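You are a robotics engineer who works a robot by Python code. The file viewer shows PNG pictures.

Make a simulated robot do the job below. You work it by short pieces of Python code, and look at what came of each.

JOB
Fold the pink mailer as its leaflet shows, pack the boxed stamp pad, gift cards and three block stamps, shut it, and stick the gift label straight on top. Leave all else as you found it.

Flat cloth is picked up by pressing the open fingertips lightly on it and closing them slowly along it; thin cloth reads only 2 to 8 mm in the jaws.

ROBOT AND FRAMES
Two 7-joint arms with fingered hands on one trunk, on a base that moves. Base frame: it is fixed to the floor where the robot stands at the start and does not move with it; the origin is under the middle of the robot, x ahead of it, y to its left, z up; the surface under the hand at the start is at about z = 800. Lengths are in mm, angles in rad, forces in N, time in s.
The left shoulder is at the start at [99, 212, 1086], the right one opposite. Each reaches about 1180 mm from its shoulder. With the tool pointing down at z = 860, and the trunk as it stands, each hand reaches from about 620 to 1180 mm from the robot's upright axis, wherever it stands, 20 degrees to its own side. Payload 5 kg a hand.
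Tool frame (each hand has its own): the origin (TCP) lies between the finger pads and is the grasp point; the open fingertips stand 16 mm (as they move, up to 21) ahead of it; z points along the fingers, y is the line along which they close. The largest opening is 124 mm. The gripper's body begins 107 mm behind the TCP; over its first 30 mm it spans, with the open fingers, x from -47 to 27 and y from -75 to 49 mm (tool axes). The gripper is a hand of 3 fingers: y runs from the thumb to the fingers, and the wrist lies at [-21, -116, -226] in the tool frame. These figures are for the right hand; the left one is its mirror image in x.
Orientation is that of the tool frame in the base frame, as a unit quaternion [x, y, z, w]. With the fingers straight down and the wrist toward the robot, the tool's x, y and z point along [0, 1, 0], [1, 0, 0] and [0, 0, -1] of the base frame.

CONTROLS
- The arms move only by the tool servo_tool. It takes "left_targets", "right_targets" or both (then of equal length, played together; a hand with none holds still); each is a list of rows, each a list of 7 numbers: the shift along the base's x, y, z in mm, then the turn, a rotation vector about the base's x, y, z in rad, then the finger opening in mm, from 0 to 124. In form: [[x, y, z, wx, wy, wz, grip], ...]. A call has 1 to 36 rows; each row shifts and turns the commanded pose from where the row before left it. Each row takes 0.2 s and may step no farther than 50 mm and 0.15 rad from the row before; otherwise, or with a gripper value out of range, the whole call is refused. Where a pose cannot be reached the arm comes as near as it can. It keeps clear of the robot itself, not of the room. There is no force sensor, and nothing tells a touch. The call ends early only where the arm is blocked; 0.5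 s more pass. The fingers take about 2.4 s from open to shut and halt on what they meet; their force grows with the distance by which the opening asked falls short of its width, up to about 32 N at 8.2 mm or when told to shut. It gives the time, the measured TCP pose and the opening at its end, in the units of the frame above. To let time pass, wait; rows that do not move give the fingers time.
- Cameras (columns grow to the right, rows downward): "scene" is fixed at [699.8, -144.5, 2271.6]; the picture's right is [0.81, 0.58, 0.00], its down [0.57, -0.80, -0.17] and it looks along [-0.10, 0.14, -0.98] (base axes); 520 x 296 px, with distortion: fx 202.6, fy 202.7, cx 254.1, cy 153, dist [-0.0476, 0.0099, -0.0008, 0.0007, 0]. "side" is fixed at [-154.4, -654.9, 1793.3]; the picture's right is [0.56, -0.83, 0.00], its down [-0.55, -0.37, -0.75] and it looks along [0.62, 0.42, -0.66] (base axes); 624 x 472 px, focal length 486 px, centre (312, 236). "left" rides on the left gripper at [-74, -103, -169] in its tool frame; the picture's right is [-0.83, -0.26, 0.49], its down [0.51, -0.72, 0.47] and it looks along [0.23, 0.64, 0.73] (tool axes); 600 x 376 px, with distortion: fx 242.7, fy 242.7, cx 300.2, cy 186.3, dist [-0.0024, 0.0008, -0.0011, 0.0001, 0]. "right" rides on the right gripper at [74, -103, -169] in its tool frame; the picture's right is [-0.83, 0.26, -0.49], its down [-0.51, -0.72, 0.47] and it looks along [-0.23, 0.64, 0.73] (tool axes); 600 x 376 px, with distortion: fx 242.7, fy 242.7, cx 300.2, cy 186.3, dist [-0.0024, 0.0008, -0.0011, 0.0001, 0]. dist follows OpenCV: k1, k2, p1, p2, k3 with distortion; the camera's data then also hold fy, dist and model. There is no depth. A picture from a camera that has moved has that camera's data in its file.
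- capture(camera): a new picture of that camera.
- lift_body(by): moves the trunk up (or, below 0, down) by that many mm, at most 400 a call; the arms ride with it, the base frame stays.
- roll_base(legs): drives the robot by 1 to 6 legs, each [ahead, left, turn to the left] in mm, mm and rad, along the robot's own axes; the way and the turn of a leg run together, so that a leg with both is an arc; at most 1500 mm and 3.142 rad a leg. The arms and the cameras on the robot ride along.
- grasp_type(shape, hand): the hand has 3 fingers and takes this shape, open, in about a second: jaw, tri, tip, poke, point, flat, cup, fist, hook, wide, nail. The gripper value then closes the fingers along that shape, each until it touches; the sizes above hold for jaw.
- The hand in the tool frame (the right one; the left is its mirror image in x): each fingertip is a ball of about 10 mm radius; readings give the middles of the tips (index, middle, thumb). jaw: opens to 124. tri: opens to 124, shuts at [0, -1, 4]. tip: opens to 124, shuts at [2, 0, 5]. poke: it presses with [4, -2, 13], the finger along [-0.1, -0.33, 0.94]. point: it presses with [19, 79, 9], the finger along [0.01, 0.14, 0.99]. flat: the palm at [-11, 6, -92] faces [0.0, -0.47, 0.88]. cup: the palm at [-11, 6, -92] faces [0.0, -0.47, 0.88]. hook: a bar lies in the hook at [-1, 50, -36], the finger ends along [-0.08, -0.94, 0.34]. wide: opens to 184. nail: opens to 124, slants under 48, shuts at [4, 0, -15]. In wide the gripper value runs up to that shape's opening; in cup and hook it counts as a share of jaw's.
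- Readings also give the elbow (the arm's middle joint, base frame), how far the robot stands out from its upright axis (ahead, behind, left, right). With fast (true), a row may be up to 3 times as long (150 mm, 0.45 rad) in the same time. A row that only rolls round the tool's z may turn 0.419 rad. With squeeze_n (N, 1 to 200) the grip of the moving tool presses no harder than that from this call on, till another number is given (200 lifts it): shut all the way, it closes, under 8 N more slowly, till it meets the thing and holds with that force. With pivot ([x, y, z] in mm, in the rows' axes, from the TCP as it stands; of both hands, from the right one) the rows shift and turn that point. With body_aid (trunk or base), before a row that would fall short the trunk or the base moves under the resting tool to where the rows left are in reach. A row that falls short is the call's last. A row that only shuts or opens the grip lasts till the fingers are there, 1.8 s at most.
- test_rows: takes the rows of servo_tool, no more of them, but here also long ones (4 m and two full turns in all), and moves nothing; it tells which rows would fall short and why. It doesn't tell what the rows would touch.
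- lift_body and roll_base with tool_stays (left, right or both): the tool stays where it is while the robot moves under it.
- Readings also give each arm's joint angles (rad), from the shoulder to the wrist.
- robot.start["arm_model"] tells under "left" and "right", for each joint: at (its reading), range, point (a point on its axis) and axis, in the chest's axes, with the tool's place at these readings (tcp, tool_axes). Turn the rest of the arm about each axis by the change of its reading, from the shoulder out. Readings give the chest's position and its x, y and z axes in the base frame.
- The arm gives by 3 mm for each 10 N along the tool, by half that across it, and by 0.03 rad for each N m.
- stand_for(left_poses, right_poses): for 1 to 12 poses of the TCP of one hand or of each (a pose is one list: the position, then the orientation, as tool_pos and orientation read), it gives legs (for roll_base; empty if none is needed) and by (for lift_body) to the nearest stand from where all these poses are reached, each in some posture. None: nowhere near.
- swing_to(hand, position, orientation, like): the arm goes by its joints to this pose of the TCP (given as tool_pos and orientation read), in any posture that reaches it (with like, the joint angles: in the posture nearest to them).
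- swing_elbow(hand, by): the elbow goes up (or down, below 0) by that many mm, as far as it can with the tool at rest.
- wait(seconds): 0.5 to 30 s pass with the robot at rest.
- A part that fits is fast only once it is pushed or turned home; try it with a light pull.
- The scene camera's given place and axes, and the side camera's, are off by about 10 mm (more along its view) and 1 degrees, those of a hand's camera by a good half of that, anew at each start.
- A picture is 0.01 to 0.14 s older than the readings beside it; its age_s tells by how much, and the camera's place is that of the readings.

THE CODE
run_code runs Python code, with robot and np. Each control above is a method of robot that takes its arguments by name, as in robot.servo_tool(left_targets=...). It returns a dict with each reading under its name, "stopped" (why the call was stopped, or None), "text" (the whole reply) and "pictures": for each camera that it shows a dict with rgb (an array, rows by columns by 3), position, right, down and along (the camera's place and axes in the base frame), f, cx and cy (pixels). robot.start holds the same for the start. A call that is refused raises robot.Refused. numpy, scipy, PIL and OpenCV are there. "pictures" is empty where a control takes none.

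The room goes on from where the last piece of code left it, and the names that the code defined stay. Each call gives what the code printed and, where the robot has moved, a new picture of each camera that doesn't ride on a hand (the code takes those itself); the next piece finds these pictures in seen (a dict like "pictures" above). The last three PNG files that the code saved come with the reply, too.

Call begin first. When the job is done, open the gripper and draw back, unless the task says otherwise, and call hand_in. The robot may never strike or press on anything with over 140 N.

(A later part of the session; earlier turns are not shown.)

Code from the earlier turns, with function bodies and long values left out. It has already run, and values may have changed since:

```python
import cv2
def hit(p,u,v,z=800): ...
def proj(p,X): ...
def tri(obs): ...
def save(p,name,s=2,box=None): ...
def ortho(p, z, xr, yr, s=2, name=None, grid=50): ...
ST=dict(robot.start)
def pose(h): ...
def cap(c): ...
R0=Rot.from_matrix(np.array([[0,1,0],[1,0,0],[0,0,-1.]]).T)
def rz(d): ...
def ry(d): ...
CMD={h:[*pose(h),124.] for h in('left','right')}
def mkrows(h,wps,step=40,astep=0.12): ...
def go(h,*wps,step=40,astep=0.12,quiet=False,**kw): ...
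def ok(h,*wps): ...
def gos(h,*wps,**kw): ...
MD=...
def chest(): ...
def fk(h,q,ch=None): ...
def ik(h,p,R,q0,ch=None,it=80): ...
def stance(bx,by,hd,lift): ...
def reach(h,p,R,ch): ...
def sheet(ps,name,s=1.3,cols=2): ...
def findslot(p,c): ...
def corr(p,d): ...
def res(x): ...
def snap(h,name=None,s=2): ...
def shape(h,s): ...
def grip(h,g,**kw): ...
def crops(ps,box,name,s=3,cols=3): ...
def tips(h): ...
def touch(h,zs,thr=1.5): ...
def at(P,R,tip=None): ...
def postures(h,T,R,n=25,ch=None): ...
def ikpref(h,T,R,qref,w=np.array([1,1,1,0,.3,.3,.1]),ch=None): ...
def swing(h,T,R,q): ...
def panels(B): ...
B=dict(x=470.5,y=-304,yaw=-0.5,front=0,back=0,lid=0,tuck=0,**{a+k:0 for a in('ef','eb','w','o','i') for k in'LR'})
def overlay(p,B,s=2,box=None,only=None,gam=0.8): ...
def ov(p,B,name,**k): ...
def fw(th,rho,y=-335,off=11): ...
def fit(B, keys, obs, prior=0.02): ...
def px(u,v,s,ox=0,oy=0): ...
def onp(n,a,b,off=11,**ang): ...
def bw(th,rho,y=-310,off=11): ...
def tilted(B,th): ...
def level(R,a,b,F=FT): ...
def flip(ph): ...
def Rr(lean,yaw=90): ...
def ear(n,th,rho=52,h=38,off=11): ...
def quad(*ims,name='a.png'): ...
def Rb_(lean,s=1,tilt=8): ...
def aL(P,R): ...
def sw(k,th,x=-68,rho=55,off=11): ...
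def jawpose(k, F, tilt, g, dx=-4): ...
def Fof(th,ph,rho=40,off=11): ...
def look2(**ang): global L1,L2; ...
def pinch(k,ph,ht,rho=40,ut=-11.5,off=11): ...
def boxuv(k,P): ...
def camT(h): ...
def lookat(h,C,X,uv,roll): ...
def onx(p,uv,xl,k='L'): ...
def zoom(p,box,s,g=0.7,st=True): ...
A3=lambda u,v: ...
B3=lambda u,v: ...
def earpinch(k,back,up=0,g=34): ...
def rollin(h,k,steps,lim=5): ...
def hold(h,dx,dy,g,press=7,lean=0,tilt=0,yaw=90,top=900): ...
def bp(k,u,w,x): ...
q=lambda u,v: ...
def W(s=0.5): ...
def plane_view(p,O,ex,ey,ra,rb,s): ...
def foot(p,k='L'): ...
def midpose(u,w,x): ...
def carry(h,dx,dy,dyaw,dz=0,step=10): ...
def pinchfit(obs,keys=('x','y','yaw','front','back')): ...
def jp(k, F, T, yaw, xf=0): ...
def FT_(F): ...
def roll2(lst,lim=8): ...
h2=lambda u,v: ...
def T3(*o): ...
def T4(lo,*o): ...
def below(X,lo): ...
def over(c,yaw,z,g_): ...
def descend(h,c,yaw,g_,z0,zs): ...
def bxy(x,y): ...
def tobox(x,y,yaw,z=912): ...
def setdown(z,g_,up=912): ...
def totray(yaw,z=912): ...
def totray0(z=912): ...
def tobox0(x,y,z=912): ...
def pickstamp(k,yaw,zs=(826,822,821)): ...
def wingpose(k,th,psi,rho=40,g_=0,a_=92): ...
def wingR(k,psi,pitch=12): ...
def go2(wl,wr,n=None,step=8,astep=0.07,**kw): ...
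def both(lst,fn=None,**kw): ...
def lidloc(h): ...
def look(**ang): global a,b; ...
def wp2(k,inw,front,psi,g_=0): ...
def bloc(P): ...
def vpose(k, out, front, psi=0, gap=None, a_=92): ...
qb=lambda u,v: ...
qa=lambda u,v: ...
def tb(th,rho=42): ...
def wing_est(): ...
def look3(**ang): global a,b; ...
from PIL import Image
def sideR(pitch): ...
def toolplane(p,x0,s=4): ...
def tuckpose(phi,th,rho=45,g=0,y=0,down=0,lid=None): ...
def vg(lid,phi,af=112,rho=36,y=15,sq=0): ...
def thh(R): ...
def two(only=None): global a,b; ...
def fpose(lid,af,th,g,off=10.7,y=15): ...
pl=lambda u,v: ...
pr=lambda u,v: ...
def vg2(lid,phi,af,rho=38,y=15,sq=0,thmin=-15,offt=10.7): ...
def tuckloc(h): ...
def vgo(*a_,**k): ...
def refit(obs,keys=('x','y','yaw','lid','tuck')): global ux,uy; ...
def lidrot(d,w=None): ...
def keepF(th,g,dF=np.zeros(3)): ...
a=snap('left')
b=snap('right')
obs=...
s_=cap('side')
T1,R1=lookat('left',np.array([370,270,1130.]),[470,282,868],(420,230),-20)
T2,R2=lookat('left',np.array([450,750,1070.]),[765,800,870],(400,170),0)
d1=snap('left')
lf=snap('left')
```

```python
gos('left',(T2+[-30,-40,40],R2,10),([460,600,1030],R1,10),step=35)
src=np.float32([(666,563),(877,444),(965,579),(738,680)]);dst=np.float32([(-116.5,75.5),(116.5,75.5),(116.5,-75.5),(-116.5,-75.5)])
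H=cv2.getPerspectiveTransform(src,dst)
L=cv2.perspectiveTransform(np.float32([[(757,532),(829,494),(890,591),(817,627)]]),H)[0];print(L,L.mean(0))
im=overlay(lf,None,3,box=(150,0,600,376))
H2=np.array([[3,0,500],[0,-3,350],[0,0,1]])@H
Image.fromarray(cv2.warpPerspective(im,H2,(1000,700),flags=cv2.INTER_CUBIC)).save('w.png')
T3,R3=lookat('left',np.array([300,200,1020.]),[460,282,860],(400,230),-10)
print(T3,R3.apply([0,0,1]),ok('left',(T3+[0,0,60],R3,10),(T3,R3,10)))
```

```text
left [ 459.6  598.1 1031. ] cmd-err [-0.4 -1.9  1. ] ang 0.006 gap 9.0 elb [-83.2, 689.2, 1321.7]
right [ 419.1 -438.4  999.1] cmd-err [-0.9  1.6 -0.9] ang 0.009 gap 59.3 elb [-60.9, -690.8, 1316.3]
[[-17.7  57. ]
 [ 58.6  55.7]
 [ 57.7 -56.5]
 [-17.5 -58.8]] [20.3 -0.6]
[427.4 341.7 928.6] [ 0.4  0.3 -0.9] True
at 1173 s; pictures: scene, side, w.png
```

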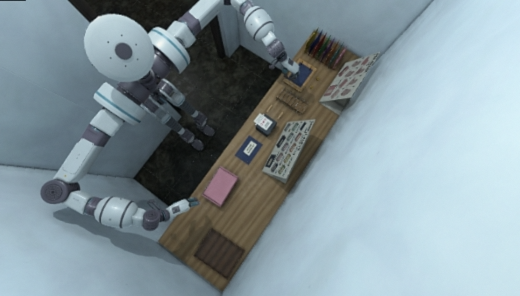

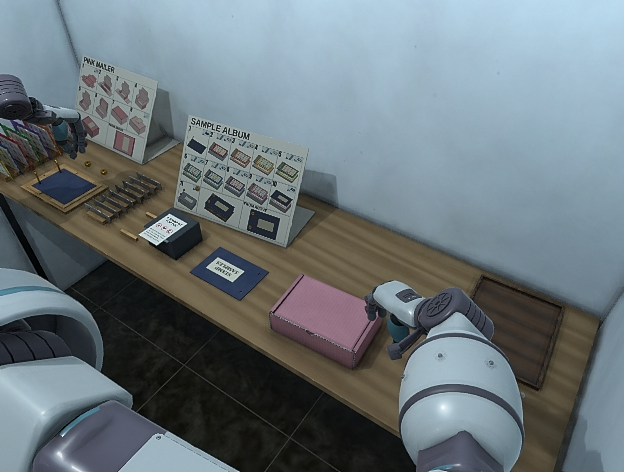

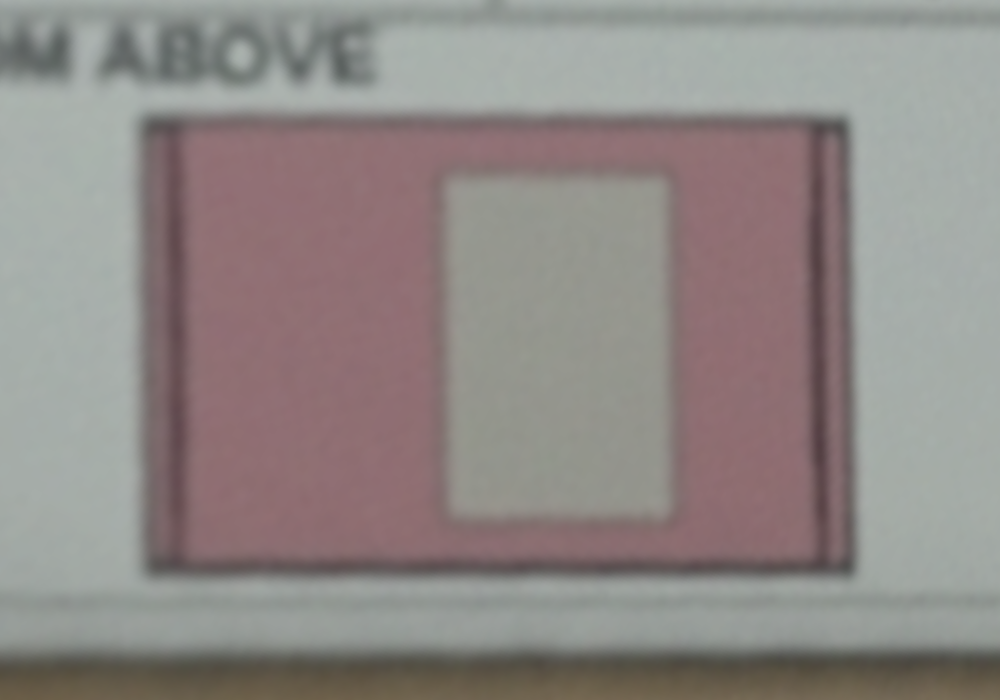

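```python
gos('left',(T3+[0,30,70],R3,10),(T3+[-10,0,10],R3,10),step=35,quiet=True)
d2=snap('left')
R4=rz(-20)*ry(-50)*R0
T4=np.array([345,330,915.])
print(ok('left',(T4+[0,0,30],R4,40),(T4,R4,40)))
gos('left',(T4+[0,0,30],R4,40),(T4,R4,40),step=30)
d3=snap('left');print(ST['left_joint angles'],ST['stands out'])
Image.fromarray(overlay(d2,None,4,box=(250,100,560,376))).save('v.png');Image.fromarray(overlay(d3,None,4,box=(250,100,560,376))).save('w.png')
```

```text
True
left [346.2 328.7 915.5] cmd-err [ 1.2 -1.3  0.5] ang 0.005 gap 38.1 elb [-89.0, 689.9, 1264.8]
right [ 421.  -438.8 1001.1] cmd-err [1.  1.2 1.1] ang 0.009 gap 59.3 elb [-64.4, -688.1, 1312.6]
[0.258, 1.543, -0.862, 2.248, -1.429, -0.829, 2.48] [648.0, 260.0, 771.0, 764.0]
at 1177 s; pictures: scene, side, v.png, w.png
```

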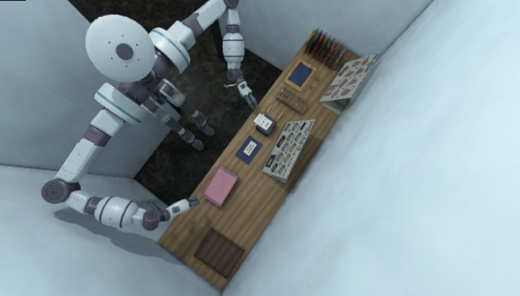

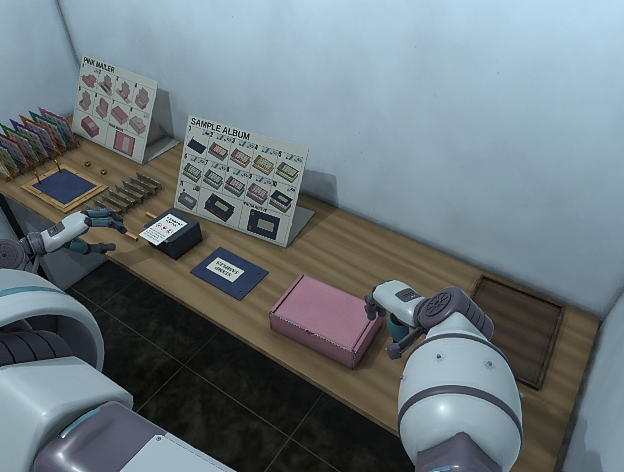

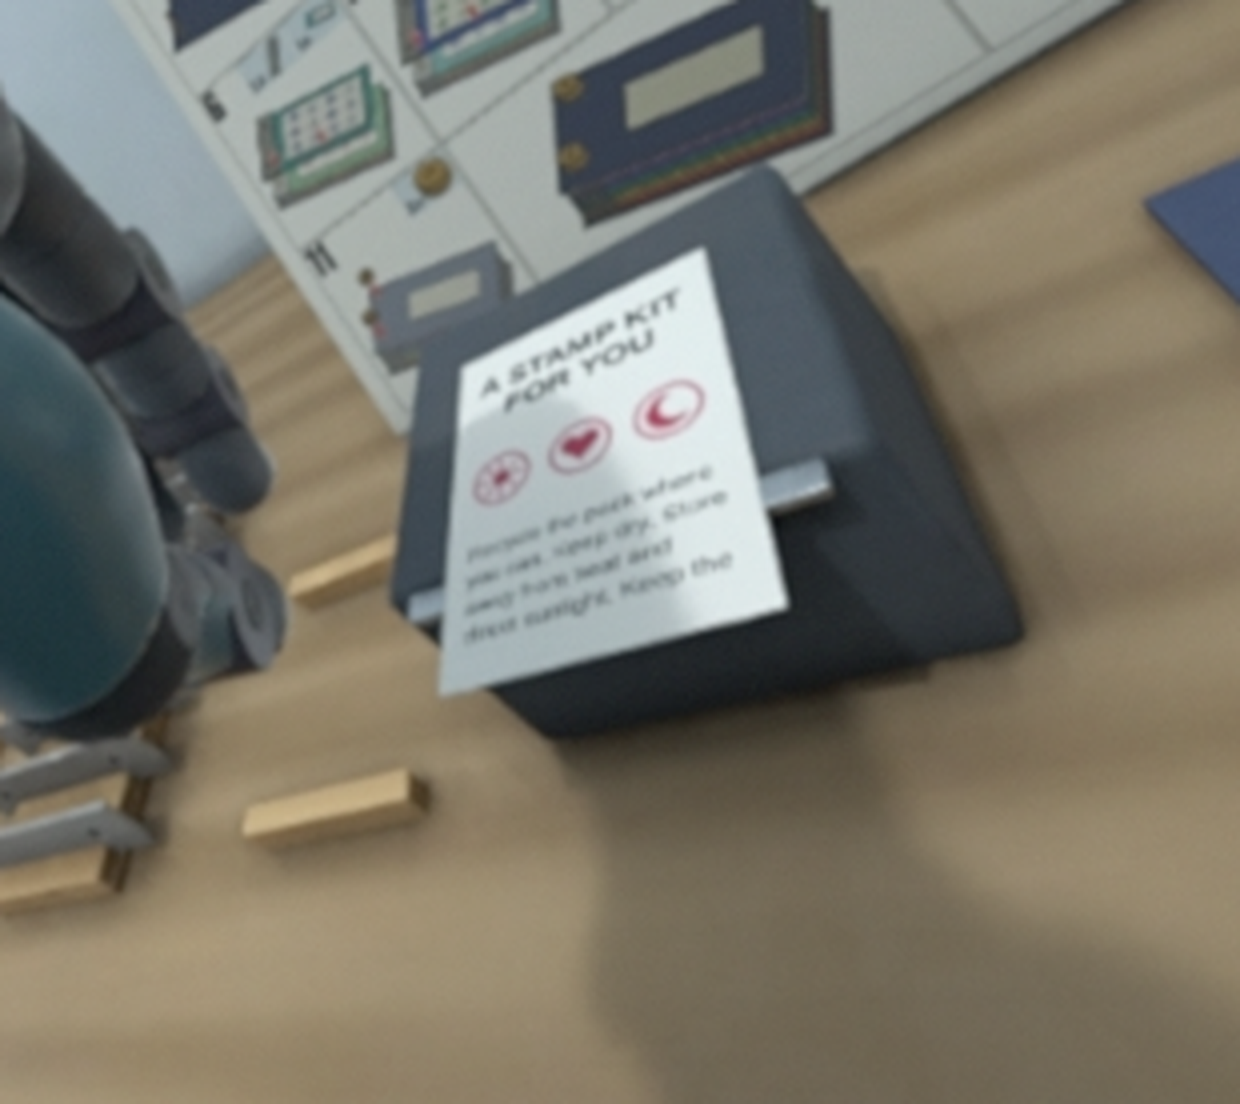

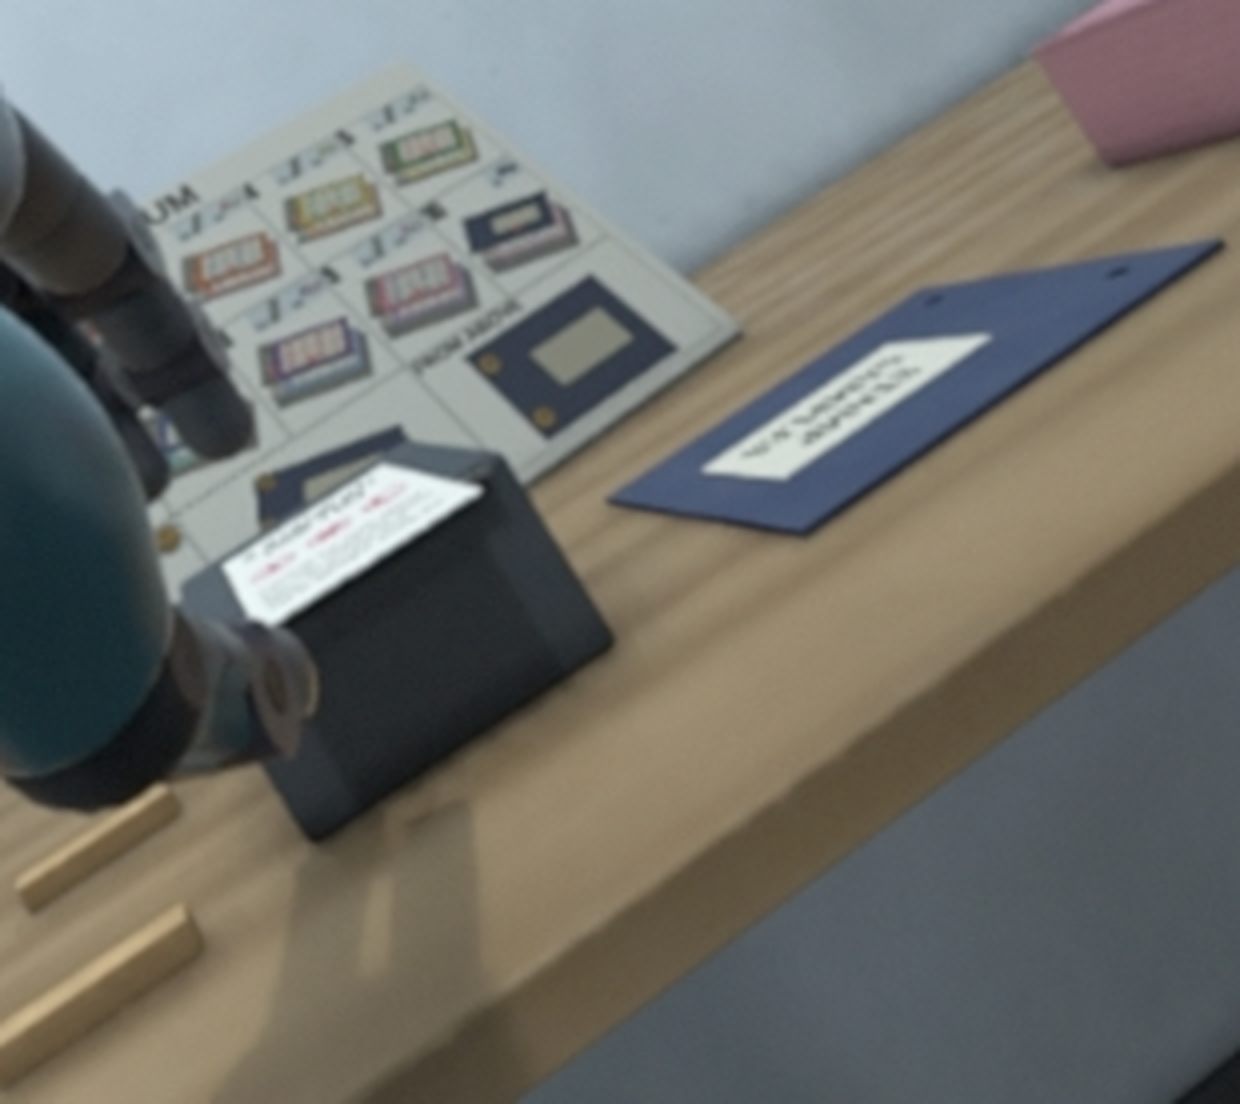

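```python
p1=lambda u,v:px(u,v,2.5);p4=lambda u,v:px(u,v,4,250,100)
C={}
for n,u1,u2,u3 in(('FL',(943,462),(462,364),(222,566)),('FR',(1127,427),(704,247),(382,463)),('NR',(1205,715),(789,607),(488,489)),('NL',(965,715),(439,695),(262,628))):
    C[n],e=tri([(d1,*p1(*u1)),(d2,*p4(*u2)),(d3,*p4(*u3))]);print(n,C[n],np.round(e,1))
print('bar',tri([(d1,*p1(1228,637)),(d2,*p4(831,484))]),tri([(d1,*p1(930,649)),(d2,*p4(412,612))]))
print('disp bottom',hit(d3,*p4(315,842),801),hit(d3,*p4(613,642),801))
print(np.linalg.norm(C['FL']-C['NL']),np.linalg.norm(C['FR']-C['NR']),np.linalg.norm(C['NL']-C['NR']))
dl=(C['FL']+C['FR']-C['NL']-C['NR'])/2;print('yaw',np.degrees(np.arctan2(dl[1],dl[0])))
Image.fromarray(np.hstack([ortho(d1,C['NL'][2],(380,580),(200,370),4,None,20),ortho(d2,C['NL'][2],(380,580),(200,370),4,None,20)])).save('v.png')
```

```text
FL [526.7 325.3 876. ] [0.6 0.3 0.6]
FR [523.5 249.2 876.1] [0.8 1.2 0.7]
NR [410.4 252.9 874.7] [1.1 1.2 1.2]
NL [412.8 328.4 876.4] [1.  1.2 0.9]
bar (array([435.8, 240.3, 872.3]), [0.957631816468379, 0.9576318164683061]) (array([440.3, 340.3, 873.7]), [0.23891336910736785, 0.23891336910751895])
disp bottom [451.  347.8 801. ] [447.  232.1 801. ]
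113.95708193145974 113.18474934385081 75.61732938736922
yaw -1.7004663376443163
at 1177 s; pictures: v.png
```

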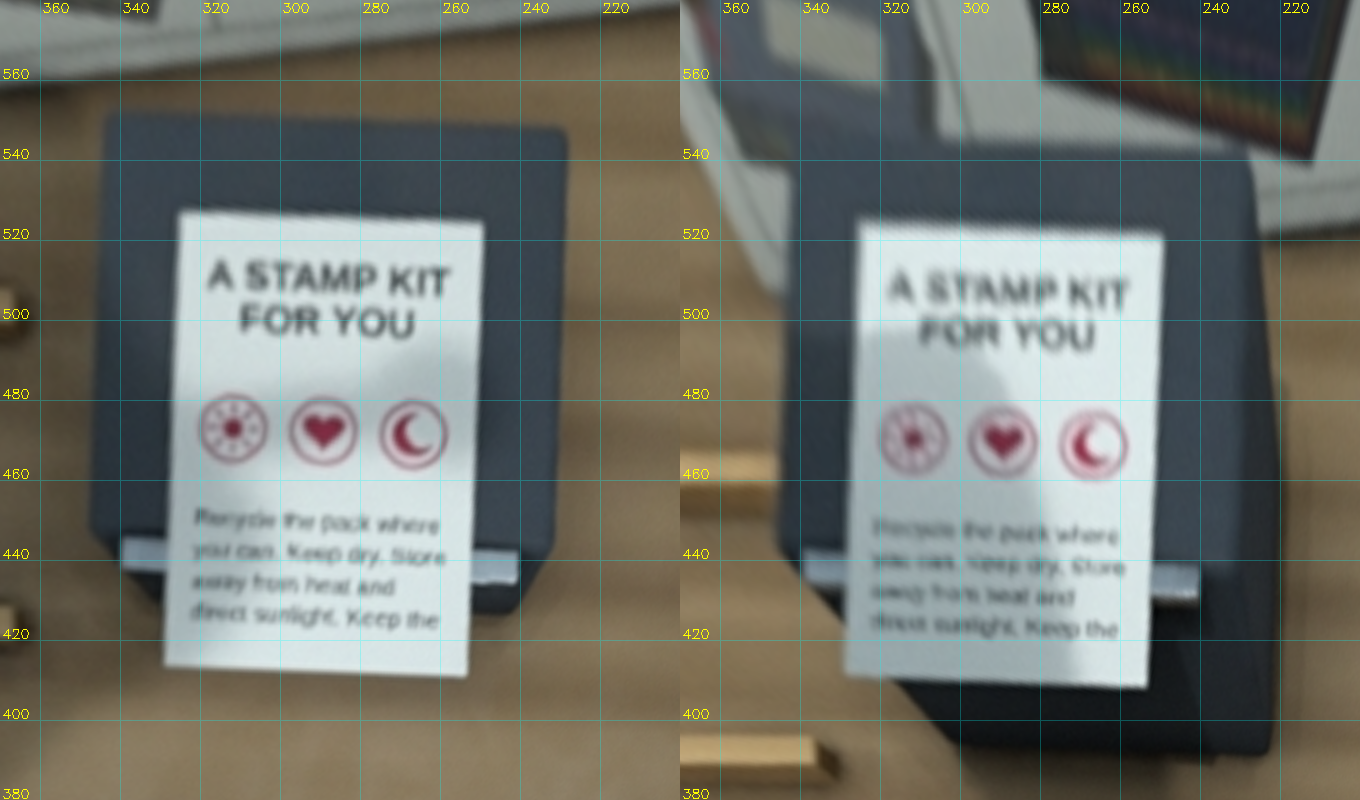

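```python
LN=(C['NL']+C['NR'])/2;LN[2]=875.6;lyaw=-1.9;lx=rz(lyaw).apply([1,0,0])
Rk=rz(lyaw)*ry(-85)*R0;Pk=LN+12.5*lx;Tk=Pk-Rk.apply([0,0,4.2])
Rpl=rz(3.2)*ry(-62)*R0;Tpl=bxy(-45,-20)+[0,0,895]
cp,cR=chest();print(cp,MD['left']['rng'])
import itertools
def sols(h,T,R,ch=None,n=40):
    rng=np.random.default_rng(0);out=[];m=MD[h]
    for i in range(n):
        q0=rng.uniform(m['rng'][:,0],m['rng'][:,1]);q0[:4]=rng.uniform([-.3,0,-1.2,1],[1.5,1.2,.8,2.3])
        q_,e,el=ikpref(h,T,R,q0,ch=ch)
        if e<1: out.append((q_,el,np.min(np.minimum(q_-m['rng'][:,0],m['rng'][:,1]-q_))))
    out.sort(key=lambda t:-t[2]);return out
for nm,T,R,dy in(('pick',Tk,Rk,0),('place0',Tpl,Rpl,0),('place-200',Tpl,Rpl,-200)):
    print(nm,T)
    for q_,el,mg in sols('left',T,R,(cp+[0,dy,0],cR))[:6]: print('  ',np.round(q_,2).tolist(),np.round(el),round(mg,2))
```

```text
[-129.7    0.1 1314.2] [[-1.2  3. ]
 [-0.4  2.6]
 [-2.6  2.6]
 [ 0.   2.5]
 [-2.9  2.9]
 [-2.   2. ]
 [-3.   3. ]]
pick [419.9 290.4 876. ]
   [-0.02, 0.35, -0.06, 1.84, 0.45, 0.7, -0.17] [-244.  372.  875.] 0.67
   [-0.03, 0.28, -0.01, 1.84, 0.33, 0.68, -0.08] [-248.  346.  867.] 0.67
   [-0.01, 0.45, -0.15, 1.84, 0.64, 0.76, -0.32] [-232.  416.  890.] 0.67
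   [0.02, 0.59, -0.29, 1.84, 0.84, 0.86, -0.47] [-209.  468.  914.] 0.67
   [-0.01, 0.47, -0.17, 1.84, 0.67, 0.78, -0.34] [-230.  424.  893.] 0.67
   [0.04, 0.63, -0.33, 1.84, 0.9, 0.9, -0.51] [-200.  484.  922.] 0.67
place0 [ 444.4 -282.1  895. ]
   [0.82, -0.03, -1.39, 1.57, -1.26, -1.46, 1.48] [109. 160. 884.] 0.37
   [0.78, -0.04, -1.35, 1.57, -1.3, -1.43, 1.47] [ 95. 157. 877.] 0.36
   [0.69, -0.07, -1.26, 1.57, -1.39, -1.33, 1.45] [ 58. 146. 863.] 0.34
   [0.67, -0.07, -1.23, 1.57, 1.73, 1.3, -1.7] [ 47. 143. 860.] 0.33
   [0.66, -0.08, -1.22, 1.57, 1.72, 1.29, -1.7] [ 44. 141. 859.] 0.32
   [0.65, -0.08, -1.21, 1.57, 1.71, 1.28, -1.7] [ 41. 140. 858.] 0.32
place-200 [ 444.4 -282.1  895. ]
   [0.45, 0.24, -0.98, 1.93, -1.41, -1.07, 1.41] [-43.  97. 840.] 0.58
   [0.76, 0.37, -1.32, 1.93, -1.22, -1.4, 1.51] [ 80. 154. 891.] 0.58
   [0.63, 0.33, -1.17, 1.93, -1.3, -1.26, 1.46] [ 28. 136. 865.] 0.58
   [0.46, 0.24, -0.98, 1.93, -1.41, -1.07, 1.42] [-41.  98. 841.] 0.58
   [0.45, 0.24, -0.97, 1.93, 1.73, 1.06, -1.73] [-46.  95. 839.] 0.58
   [0.39, 0.19, -0.9, 1.93, 1.68, 0.98, -1.74] [-72.  76. 833.] 0.58
at 1177 s; pictures: none, as the robot has not moved
```

```python
qk=[0,0.42,-0.12,1.9,0.6,0.76,-0.3]
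R5=rz(-10)*ry(-75)*R0
if ok('left',([330,340,1000],R5,22)):
    go('left',([330,340,1000],R5,22),step=30);print(ST['left_joint angles'])
print(ikpref('left',np.array([330,310,990.]),Rk,np.array(qk)))
```

```text
left [328.  339.5 999.9] cmd-err [-2.  -0.5 -0.1] ang 0.005 gap 23.0 elb [-99.6, 684.5, 1232.0]
right [ 420.7 -439.2 1000.7] cmd-err [0.7 0.8 0.7] ang 0.009 gap 59.3 elb [-64.4, -688.1, 1312.6]
[0.199, 1.477, -0.883, 2.271, -1.634, -1.314, 2.449]
(array([-0.3,  0.5,  0. ,  2.2,  0.7,  0.6, -0.4]), np.float64(0.010650046919268654), array([-333. ,  436.4,  946.2]))
at 1179 s; pictures: scene, side
```

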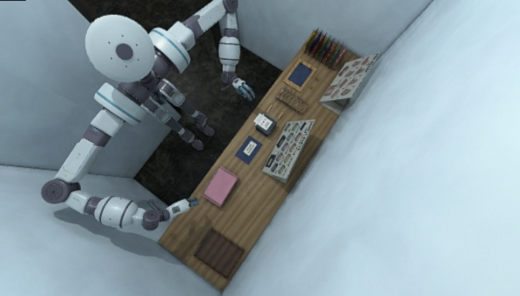

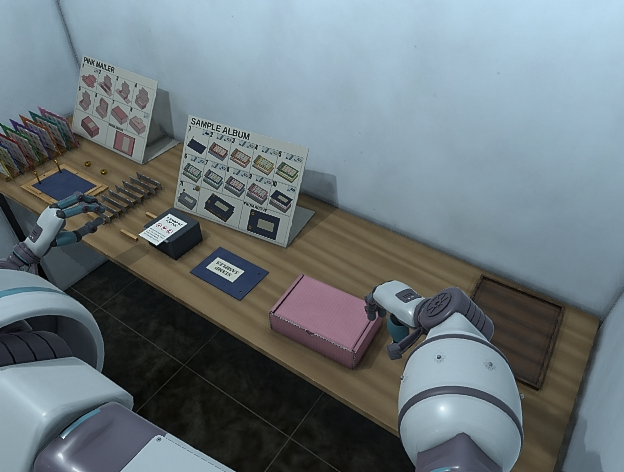

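```python
pre=(Tk-70*lx+[0,0,8],Rk,22)
path=[(Tk-80*lx+[0,0,60],Rk,22),pre,(Tk,Rk,22),(Tk-30*lx+[0,0,30],Rk,0),(Tk-30*lx+[0,0,90],Rk,0),([430,0,970],rz(0)*ry(-75)*R0,0),(Tpl+[0,0,60],Rpl,0),(Tpl,Rpl,0),(Tpl+[-10,0,-5],rz(3.2)*ry(-72)*R0,0)]
print(ok('left',*path))
print(robot.test_rows(left_targets=mkrows('left',path,150,0.4))['text'])
```

```text
True
every row is in reach
left fingertips at the last pose, as now bent (base frame): [[445.0, -291.0, 907.0], [443.0, -267.0, 909.0], [430.0, -283.0, 873.0]]
at 1179 s; pictures: scene, side
```

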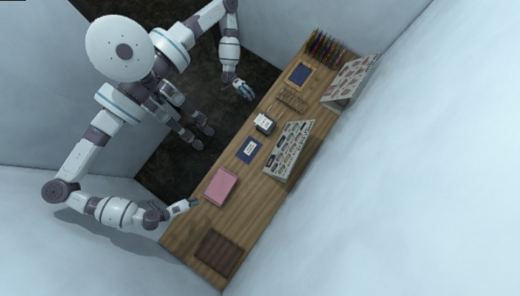

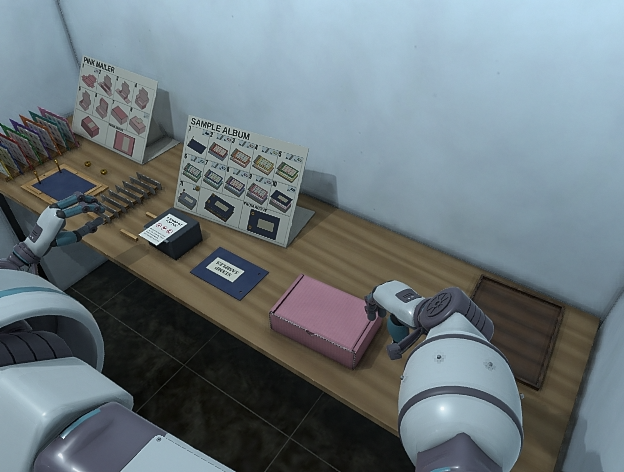

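```python
gos('left',path[0],(Tk-45*lx+[0,0,2],Rk,22),step=25);print(ST['left_joint angles'],ST['stands out'])
for roll in(-30,-10,10,30,50):
    T,R=lookat('right',np.array([400,-20,960.]),[440,290,875],(220,130),roll)
    print(roll,T,R.apply([0,0,1]),T+R.apply([-21,-116,-226]),ikpref('right',T,R,np.array(ST['right_joint angles']))[1:])
a=snap('left');save(a,'v.png',2.5)
```

```text
left [374.3 291.  878.5] cmd-err [-0.6 -0.9  0.5] ang 0.005 gap 22.2 elb [-100.0, 600.7, 1025.2]
right [ 421.  -439.1 1000.8] cmd-err [1.  0.9 0.8] ang 0.009 gap 59.3 elb [-60.4, -689.6, 1313.4]
[0.312, 1.004, -0.944, 1.902, -1.855, -1.361, 2.386] [648.0, 260.0, 694.0, 764.0]
-30 [501.5 124.1 843.5] [-0.1  0.5 -0.8] [482.3 -93.9 974.1] (np.float64(106.42579416595119), array([ 292.3, -471.1, 1329.9]))
-10 [471.6 121.7 820.5] [-0.3  0.6 -0.8] [ 474.9 -101.2  944.2] (np.float64(116.51609779098759), array([ 291.8, -472. , 1328.6]))
10 [435.6 123.  808.6] [-0.5  0.7 -0.6] [ 457.4 -106.   918.3] (np.float64(123.4040598991576), array([ 291.3, -472.8, 1327.6]))
30 [398.1 128.  809.3] [-0.6  0.7 -0.4] [ 432.1 -108.   899.4] (np.float64(126.53684930040379), array([ 290.9, -473.6, 1326.7]))
50 [363.5 136.1 822.3] [-0.6  0.8 -0.2] [ 401.9 -106.7  889.8] (np.float64(140.49917811918934), array([ 292. , -471.6, 1329.1]))
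at 1181 s; pictures: scene, side, v.png
```

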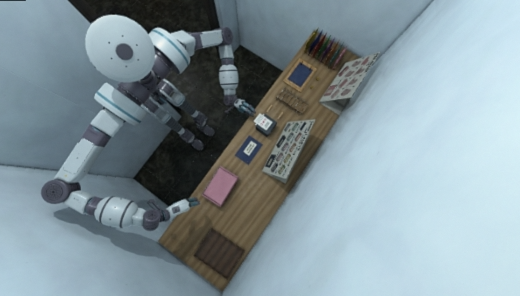

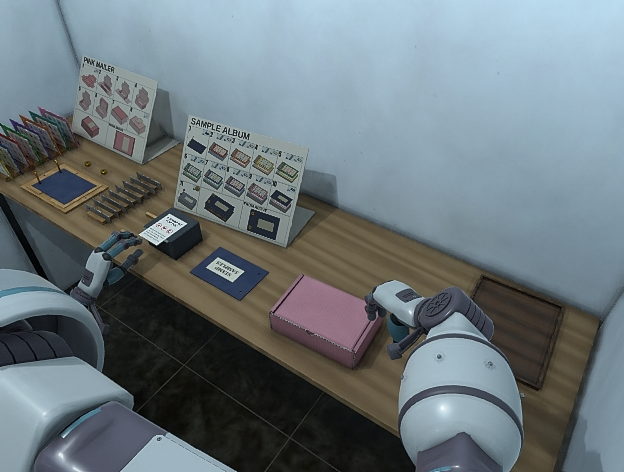

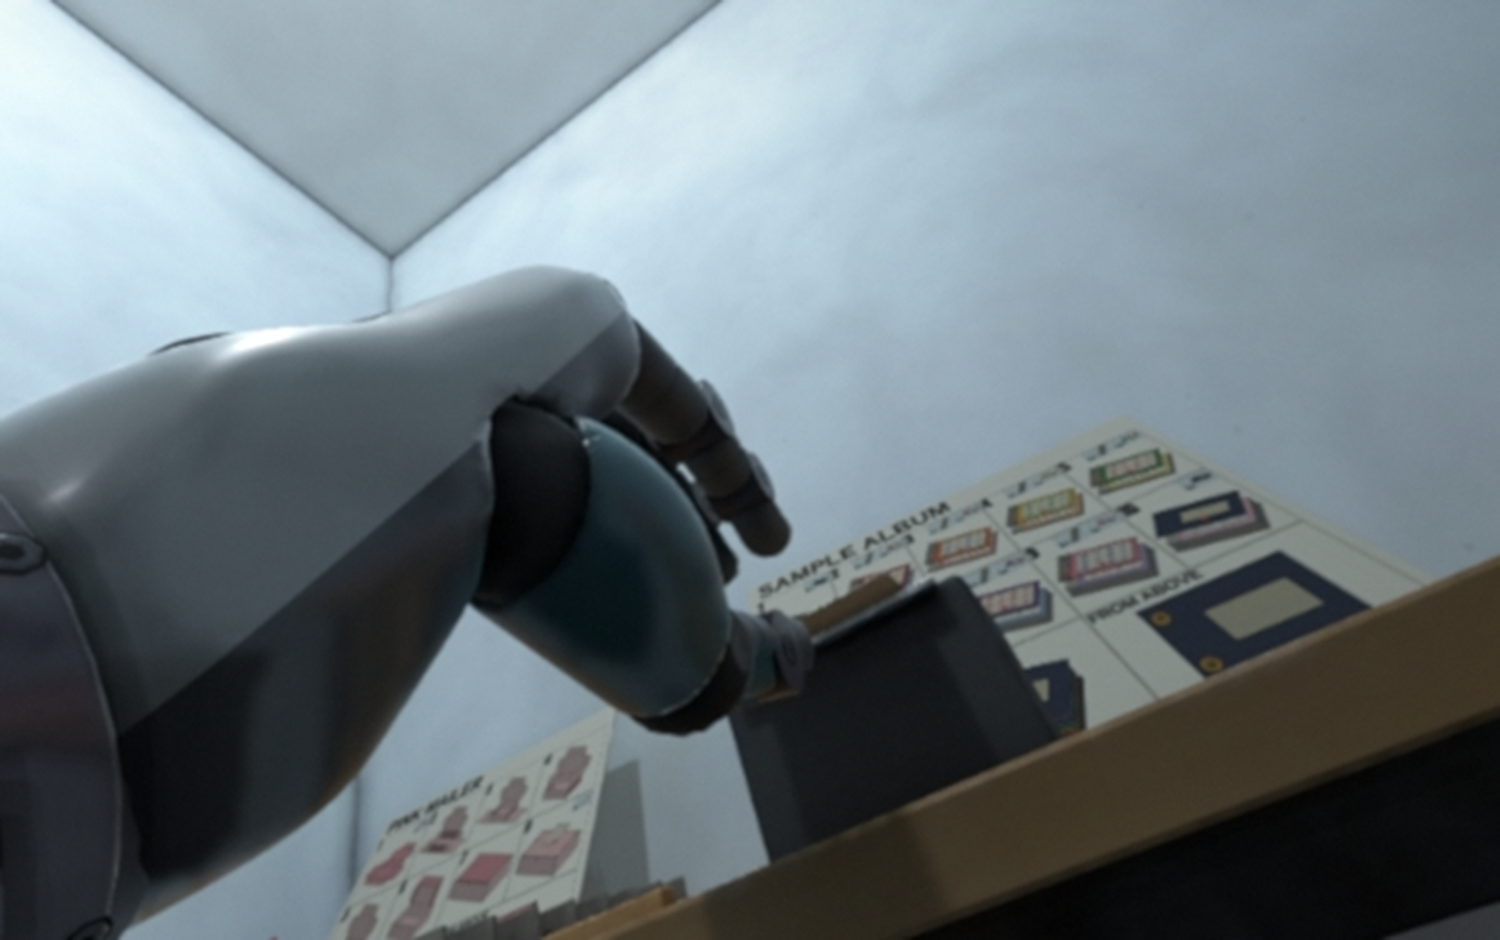

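```python
Rv=rz(55)*ry(-20)*R0
for T in([480,20,990],[480,-40,990],[470,-100,1000]):
    if ok('right',([450,-250,1010],Rv,10),(T,Rv,10)): break
go('right',([450,-250,1010],Rv,10),(T,Rv,10),step=35)
go('left',(Tk-20*lx,Rk,22),step=10,quiet=True)
go('left',(Tk,Rk,22),step=5);print(tips('left'))
a=snap('left');b=snap('right')
uv=proj(b,Pk)[0].astype(int);print(uv)
x0=int(np.clip(uv[0]-70,0,460));y0=int(np.clip(uv[1]-55,0,266))
Image.fromarray(np.hstack([zoom(a,(250,170,390,280),7),zoom(b,(x0,y0,x0+140,y0+110),7)])).save('v.png')
```

```text
left [374.1 291.5 877.6] cmd-err [-0.8 -0.4 -0.4] ang 0.003 gap 22.2 elb [-99.7, 599.5, 1027.0]
right [479.5  22.7 991.1] cmd-err [-0.5  2.7  1.1] ang 0.006 gap 9.8 elb [275.6, -455.5, 1457.5]
left [420.  289.6 877. ] cmd-err [ 0.1 -0.8  1. ] ang 0.004 gap 22.2 elb [-80.4, 588.7, 1010.6]
right [479.5  22.9 991.3] cmd-err [-0.5  2.9  1.3] ang 0.006 gap 9.8 elb [274.7, -453.4, 1458.2]
[[426.2 281.1 897.7]
 [427.6 305.5 896.3]
 [421.6 289.9 854.8]]
[161 136]
at 1186 s; pictures: scene, side, v.png
```

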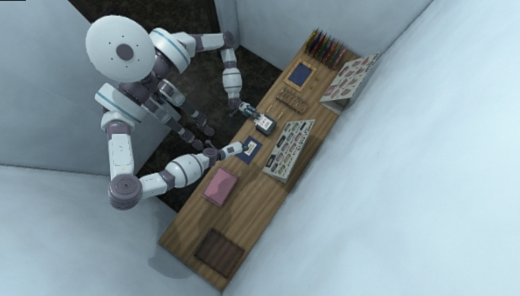

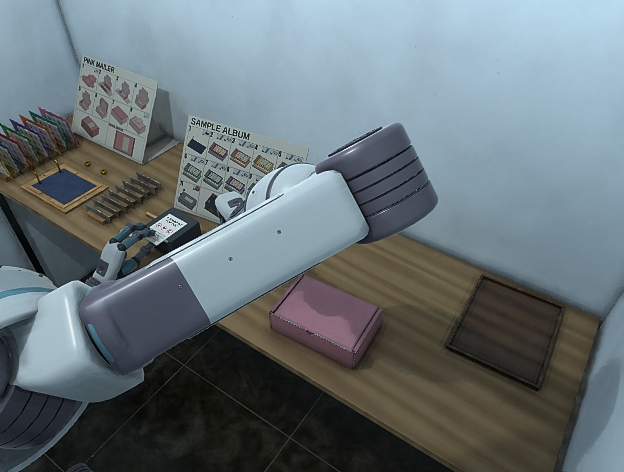

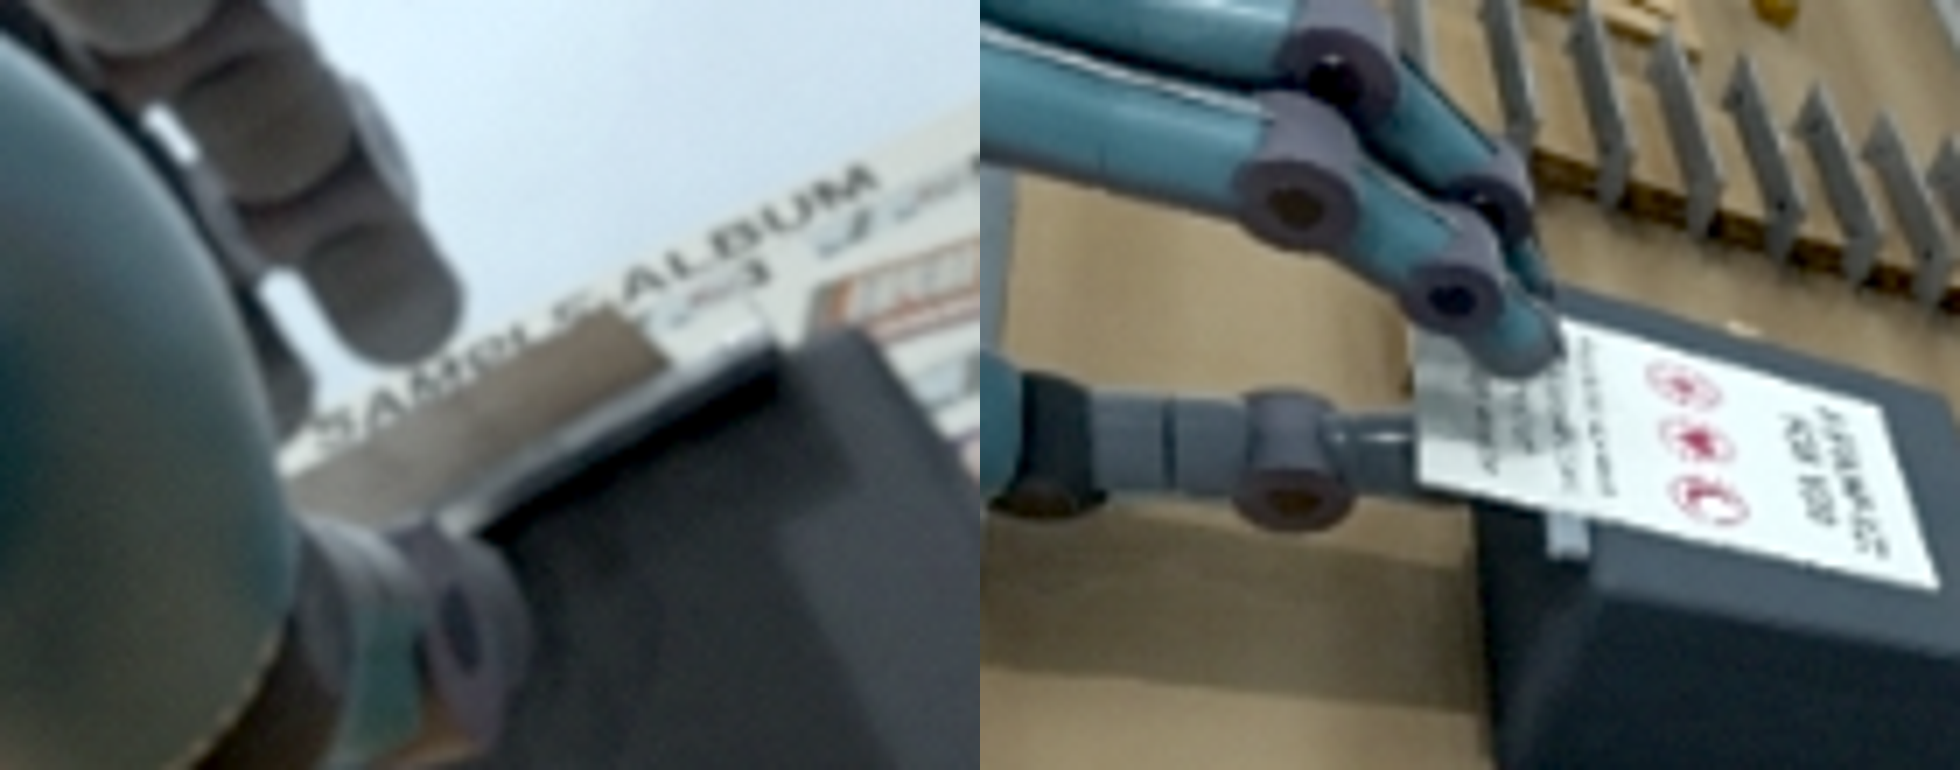

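```python
go('left',(Tk+1.0*lx+[0,0,-0.5],Rk,8),step=5,quiet=True)
grip('left',0,squeeze_n=8);W(1.0);print(ST['left_finger_gap'],ST['left_fingertips'],tips('left'))
def lv():
    global a,b
    a=snap('left');b=snap('right')
    uv=proj(b,pose('left')[0]+25*lx)[0].astype(int)
    x0=int(np.clip(uv[0]-70,0,460));y0=int(np.clip(uv[1]-55,0,266))
    Image.fromarray(np.hstack([zoom(a,(250,170,390,280),7),zoom(b,(x0,y0,x0+140,y0+110),7)])).save('v.png')
lv()
```

```text
gap 0.0 [[-9.8, 8.1, 3.8], [15.9, 7.9, 4.6], [0.1, -10.3, 2.4]]
0.1 [[-9.8, 8.1, 3.8], [15.2, 8.0, 5.3], [-0.2, -9.4, 3.1]] [[423.1 280.1 883.4]
 [425.4 305.1 883.3]
 [421.2 289.9 866.1]]
at 1189 s; pictures: scene, side, v.png
```

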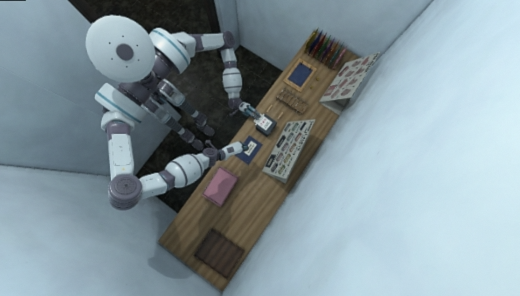

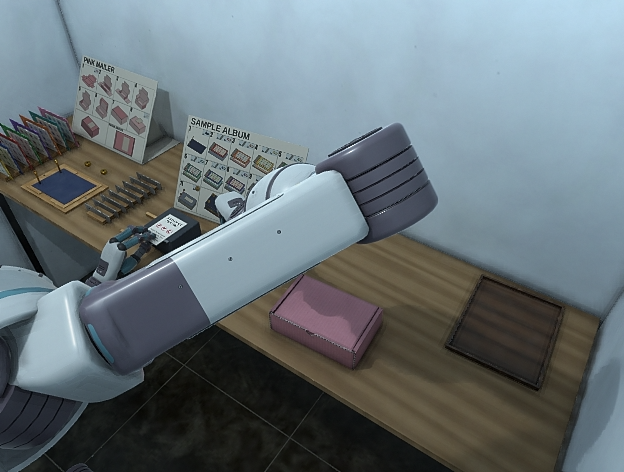

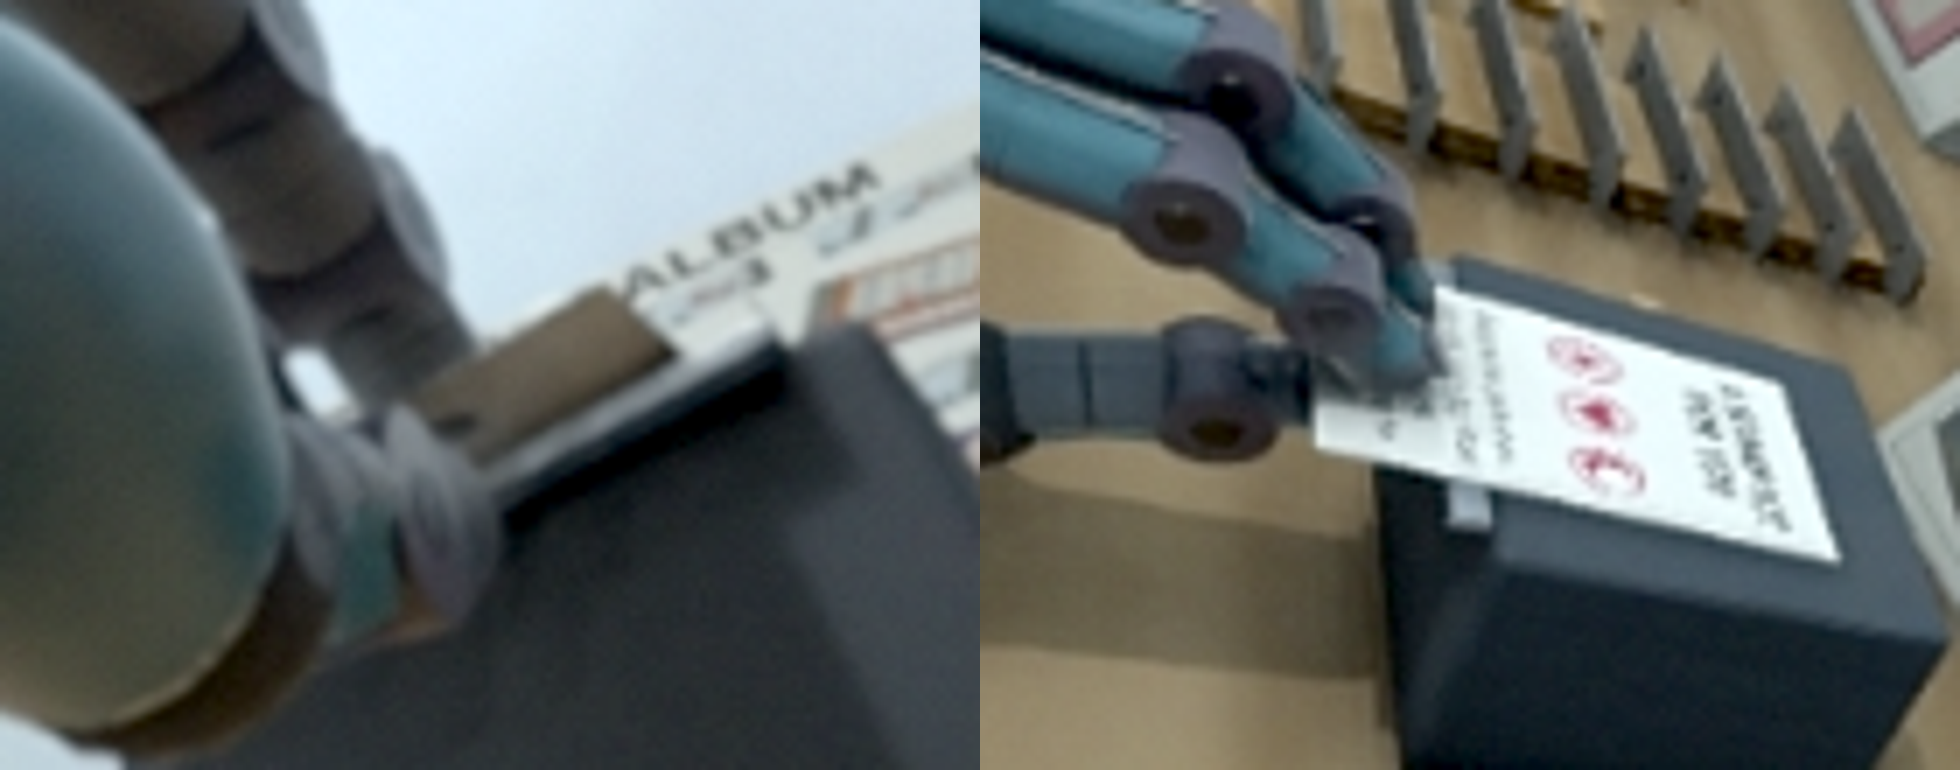

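```python
P=CMD['left'][0].copy()
go('left',(P-20*lx+[0,0,5],Rk,0),step=3);print(ST['left_fingertips']);lv()
```

```text
left [400.1 289.9 880.6] cmd-err [-0.8 -1.1  0.1] ang 0.004 gap 0.1 elb [-88.0, 595.1, 1017.1]
right [479.4  22.8 991.3] cmd-err [-0.6  2.8  1.3] ang 0.006 gap 9.8 elb [272.8, -454.5, 1457.8]
[[-9.8, 8.1, 3.8], [14.6, 6.8, 5.0], [-0.2, -9.4, 3.1]]
at 1191 s; pictures: scene, side, v.png
```

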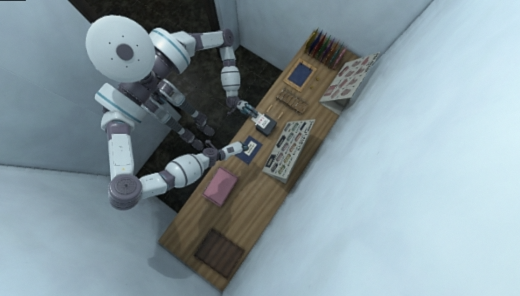

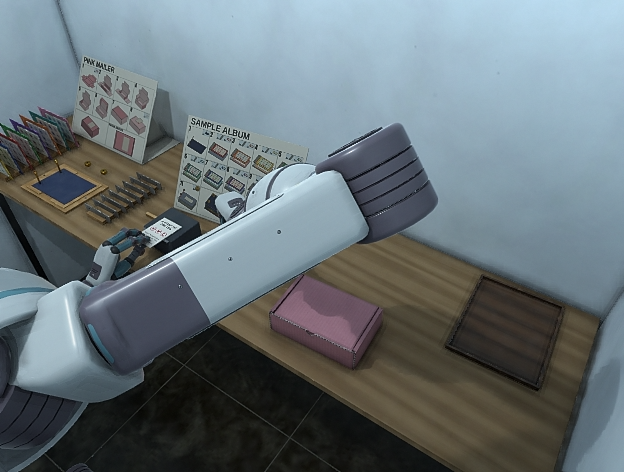

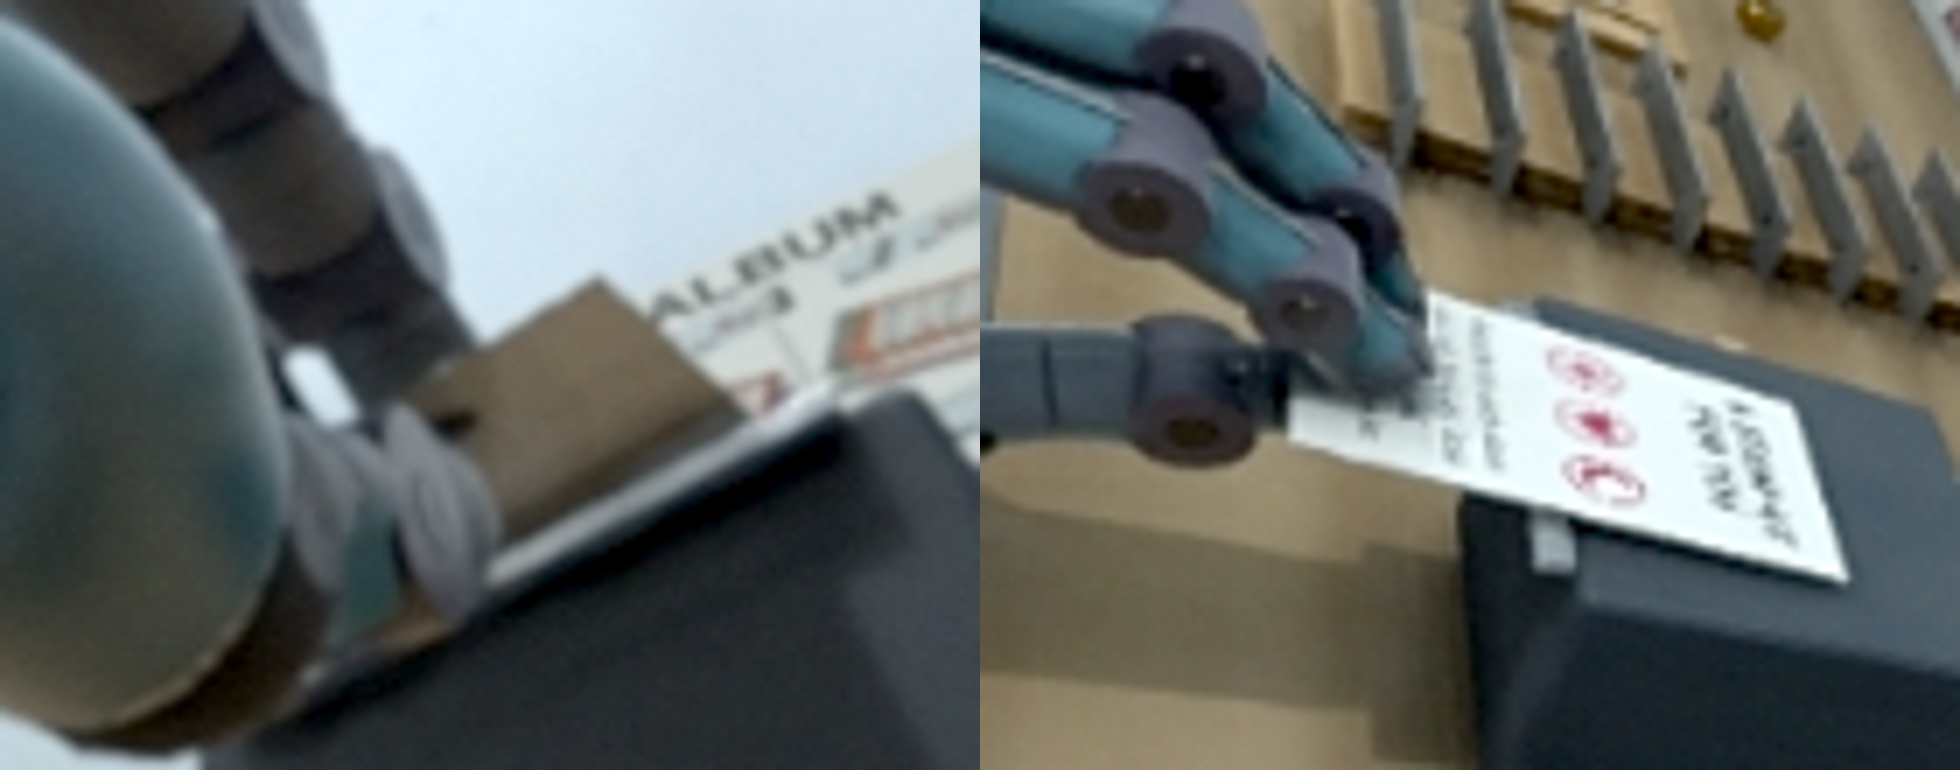

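```python
P=CMD['left'][0].copy()
go('left',(P-15*lx+[0,0,15],Rk,0),(P-20*lx+[0,0,70],Rk,0),step=6);print(ST['left_fingertips'])
a=snap('left');b=snap('right')
Image.fromarray(np.hstack([overlay(a,None,5,box=(250,150,450,330)),overlay(b,None,5,box=(60,30,260,210))])).save('v.png')
```

```text
left [381.4 291.6 951.3] cmd-err [ 0.5 -0.1  0.8] ang 0.004 gap 0.0 elb [-97.1, 627.0, 1065.4]
right [479.4  22.9 991.4] cmd-err [-0.6  2.9  1.4] ang 0.006 gap 9.8 elb [272.8, -454.5, 1457.8]
[[-8.1, 8.1, 4.0], [14.4, 6.0, 3.7], [-0.2, -9.4, 3.1]]
at 1194 s; pictures: scene, side, v.png
```

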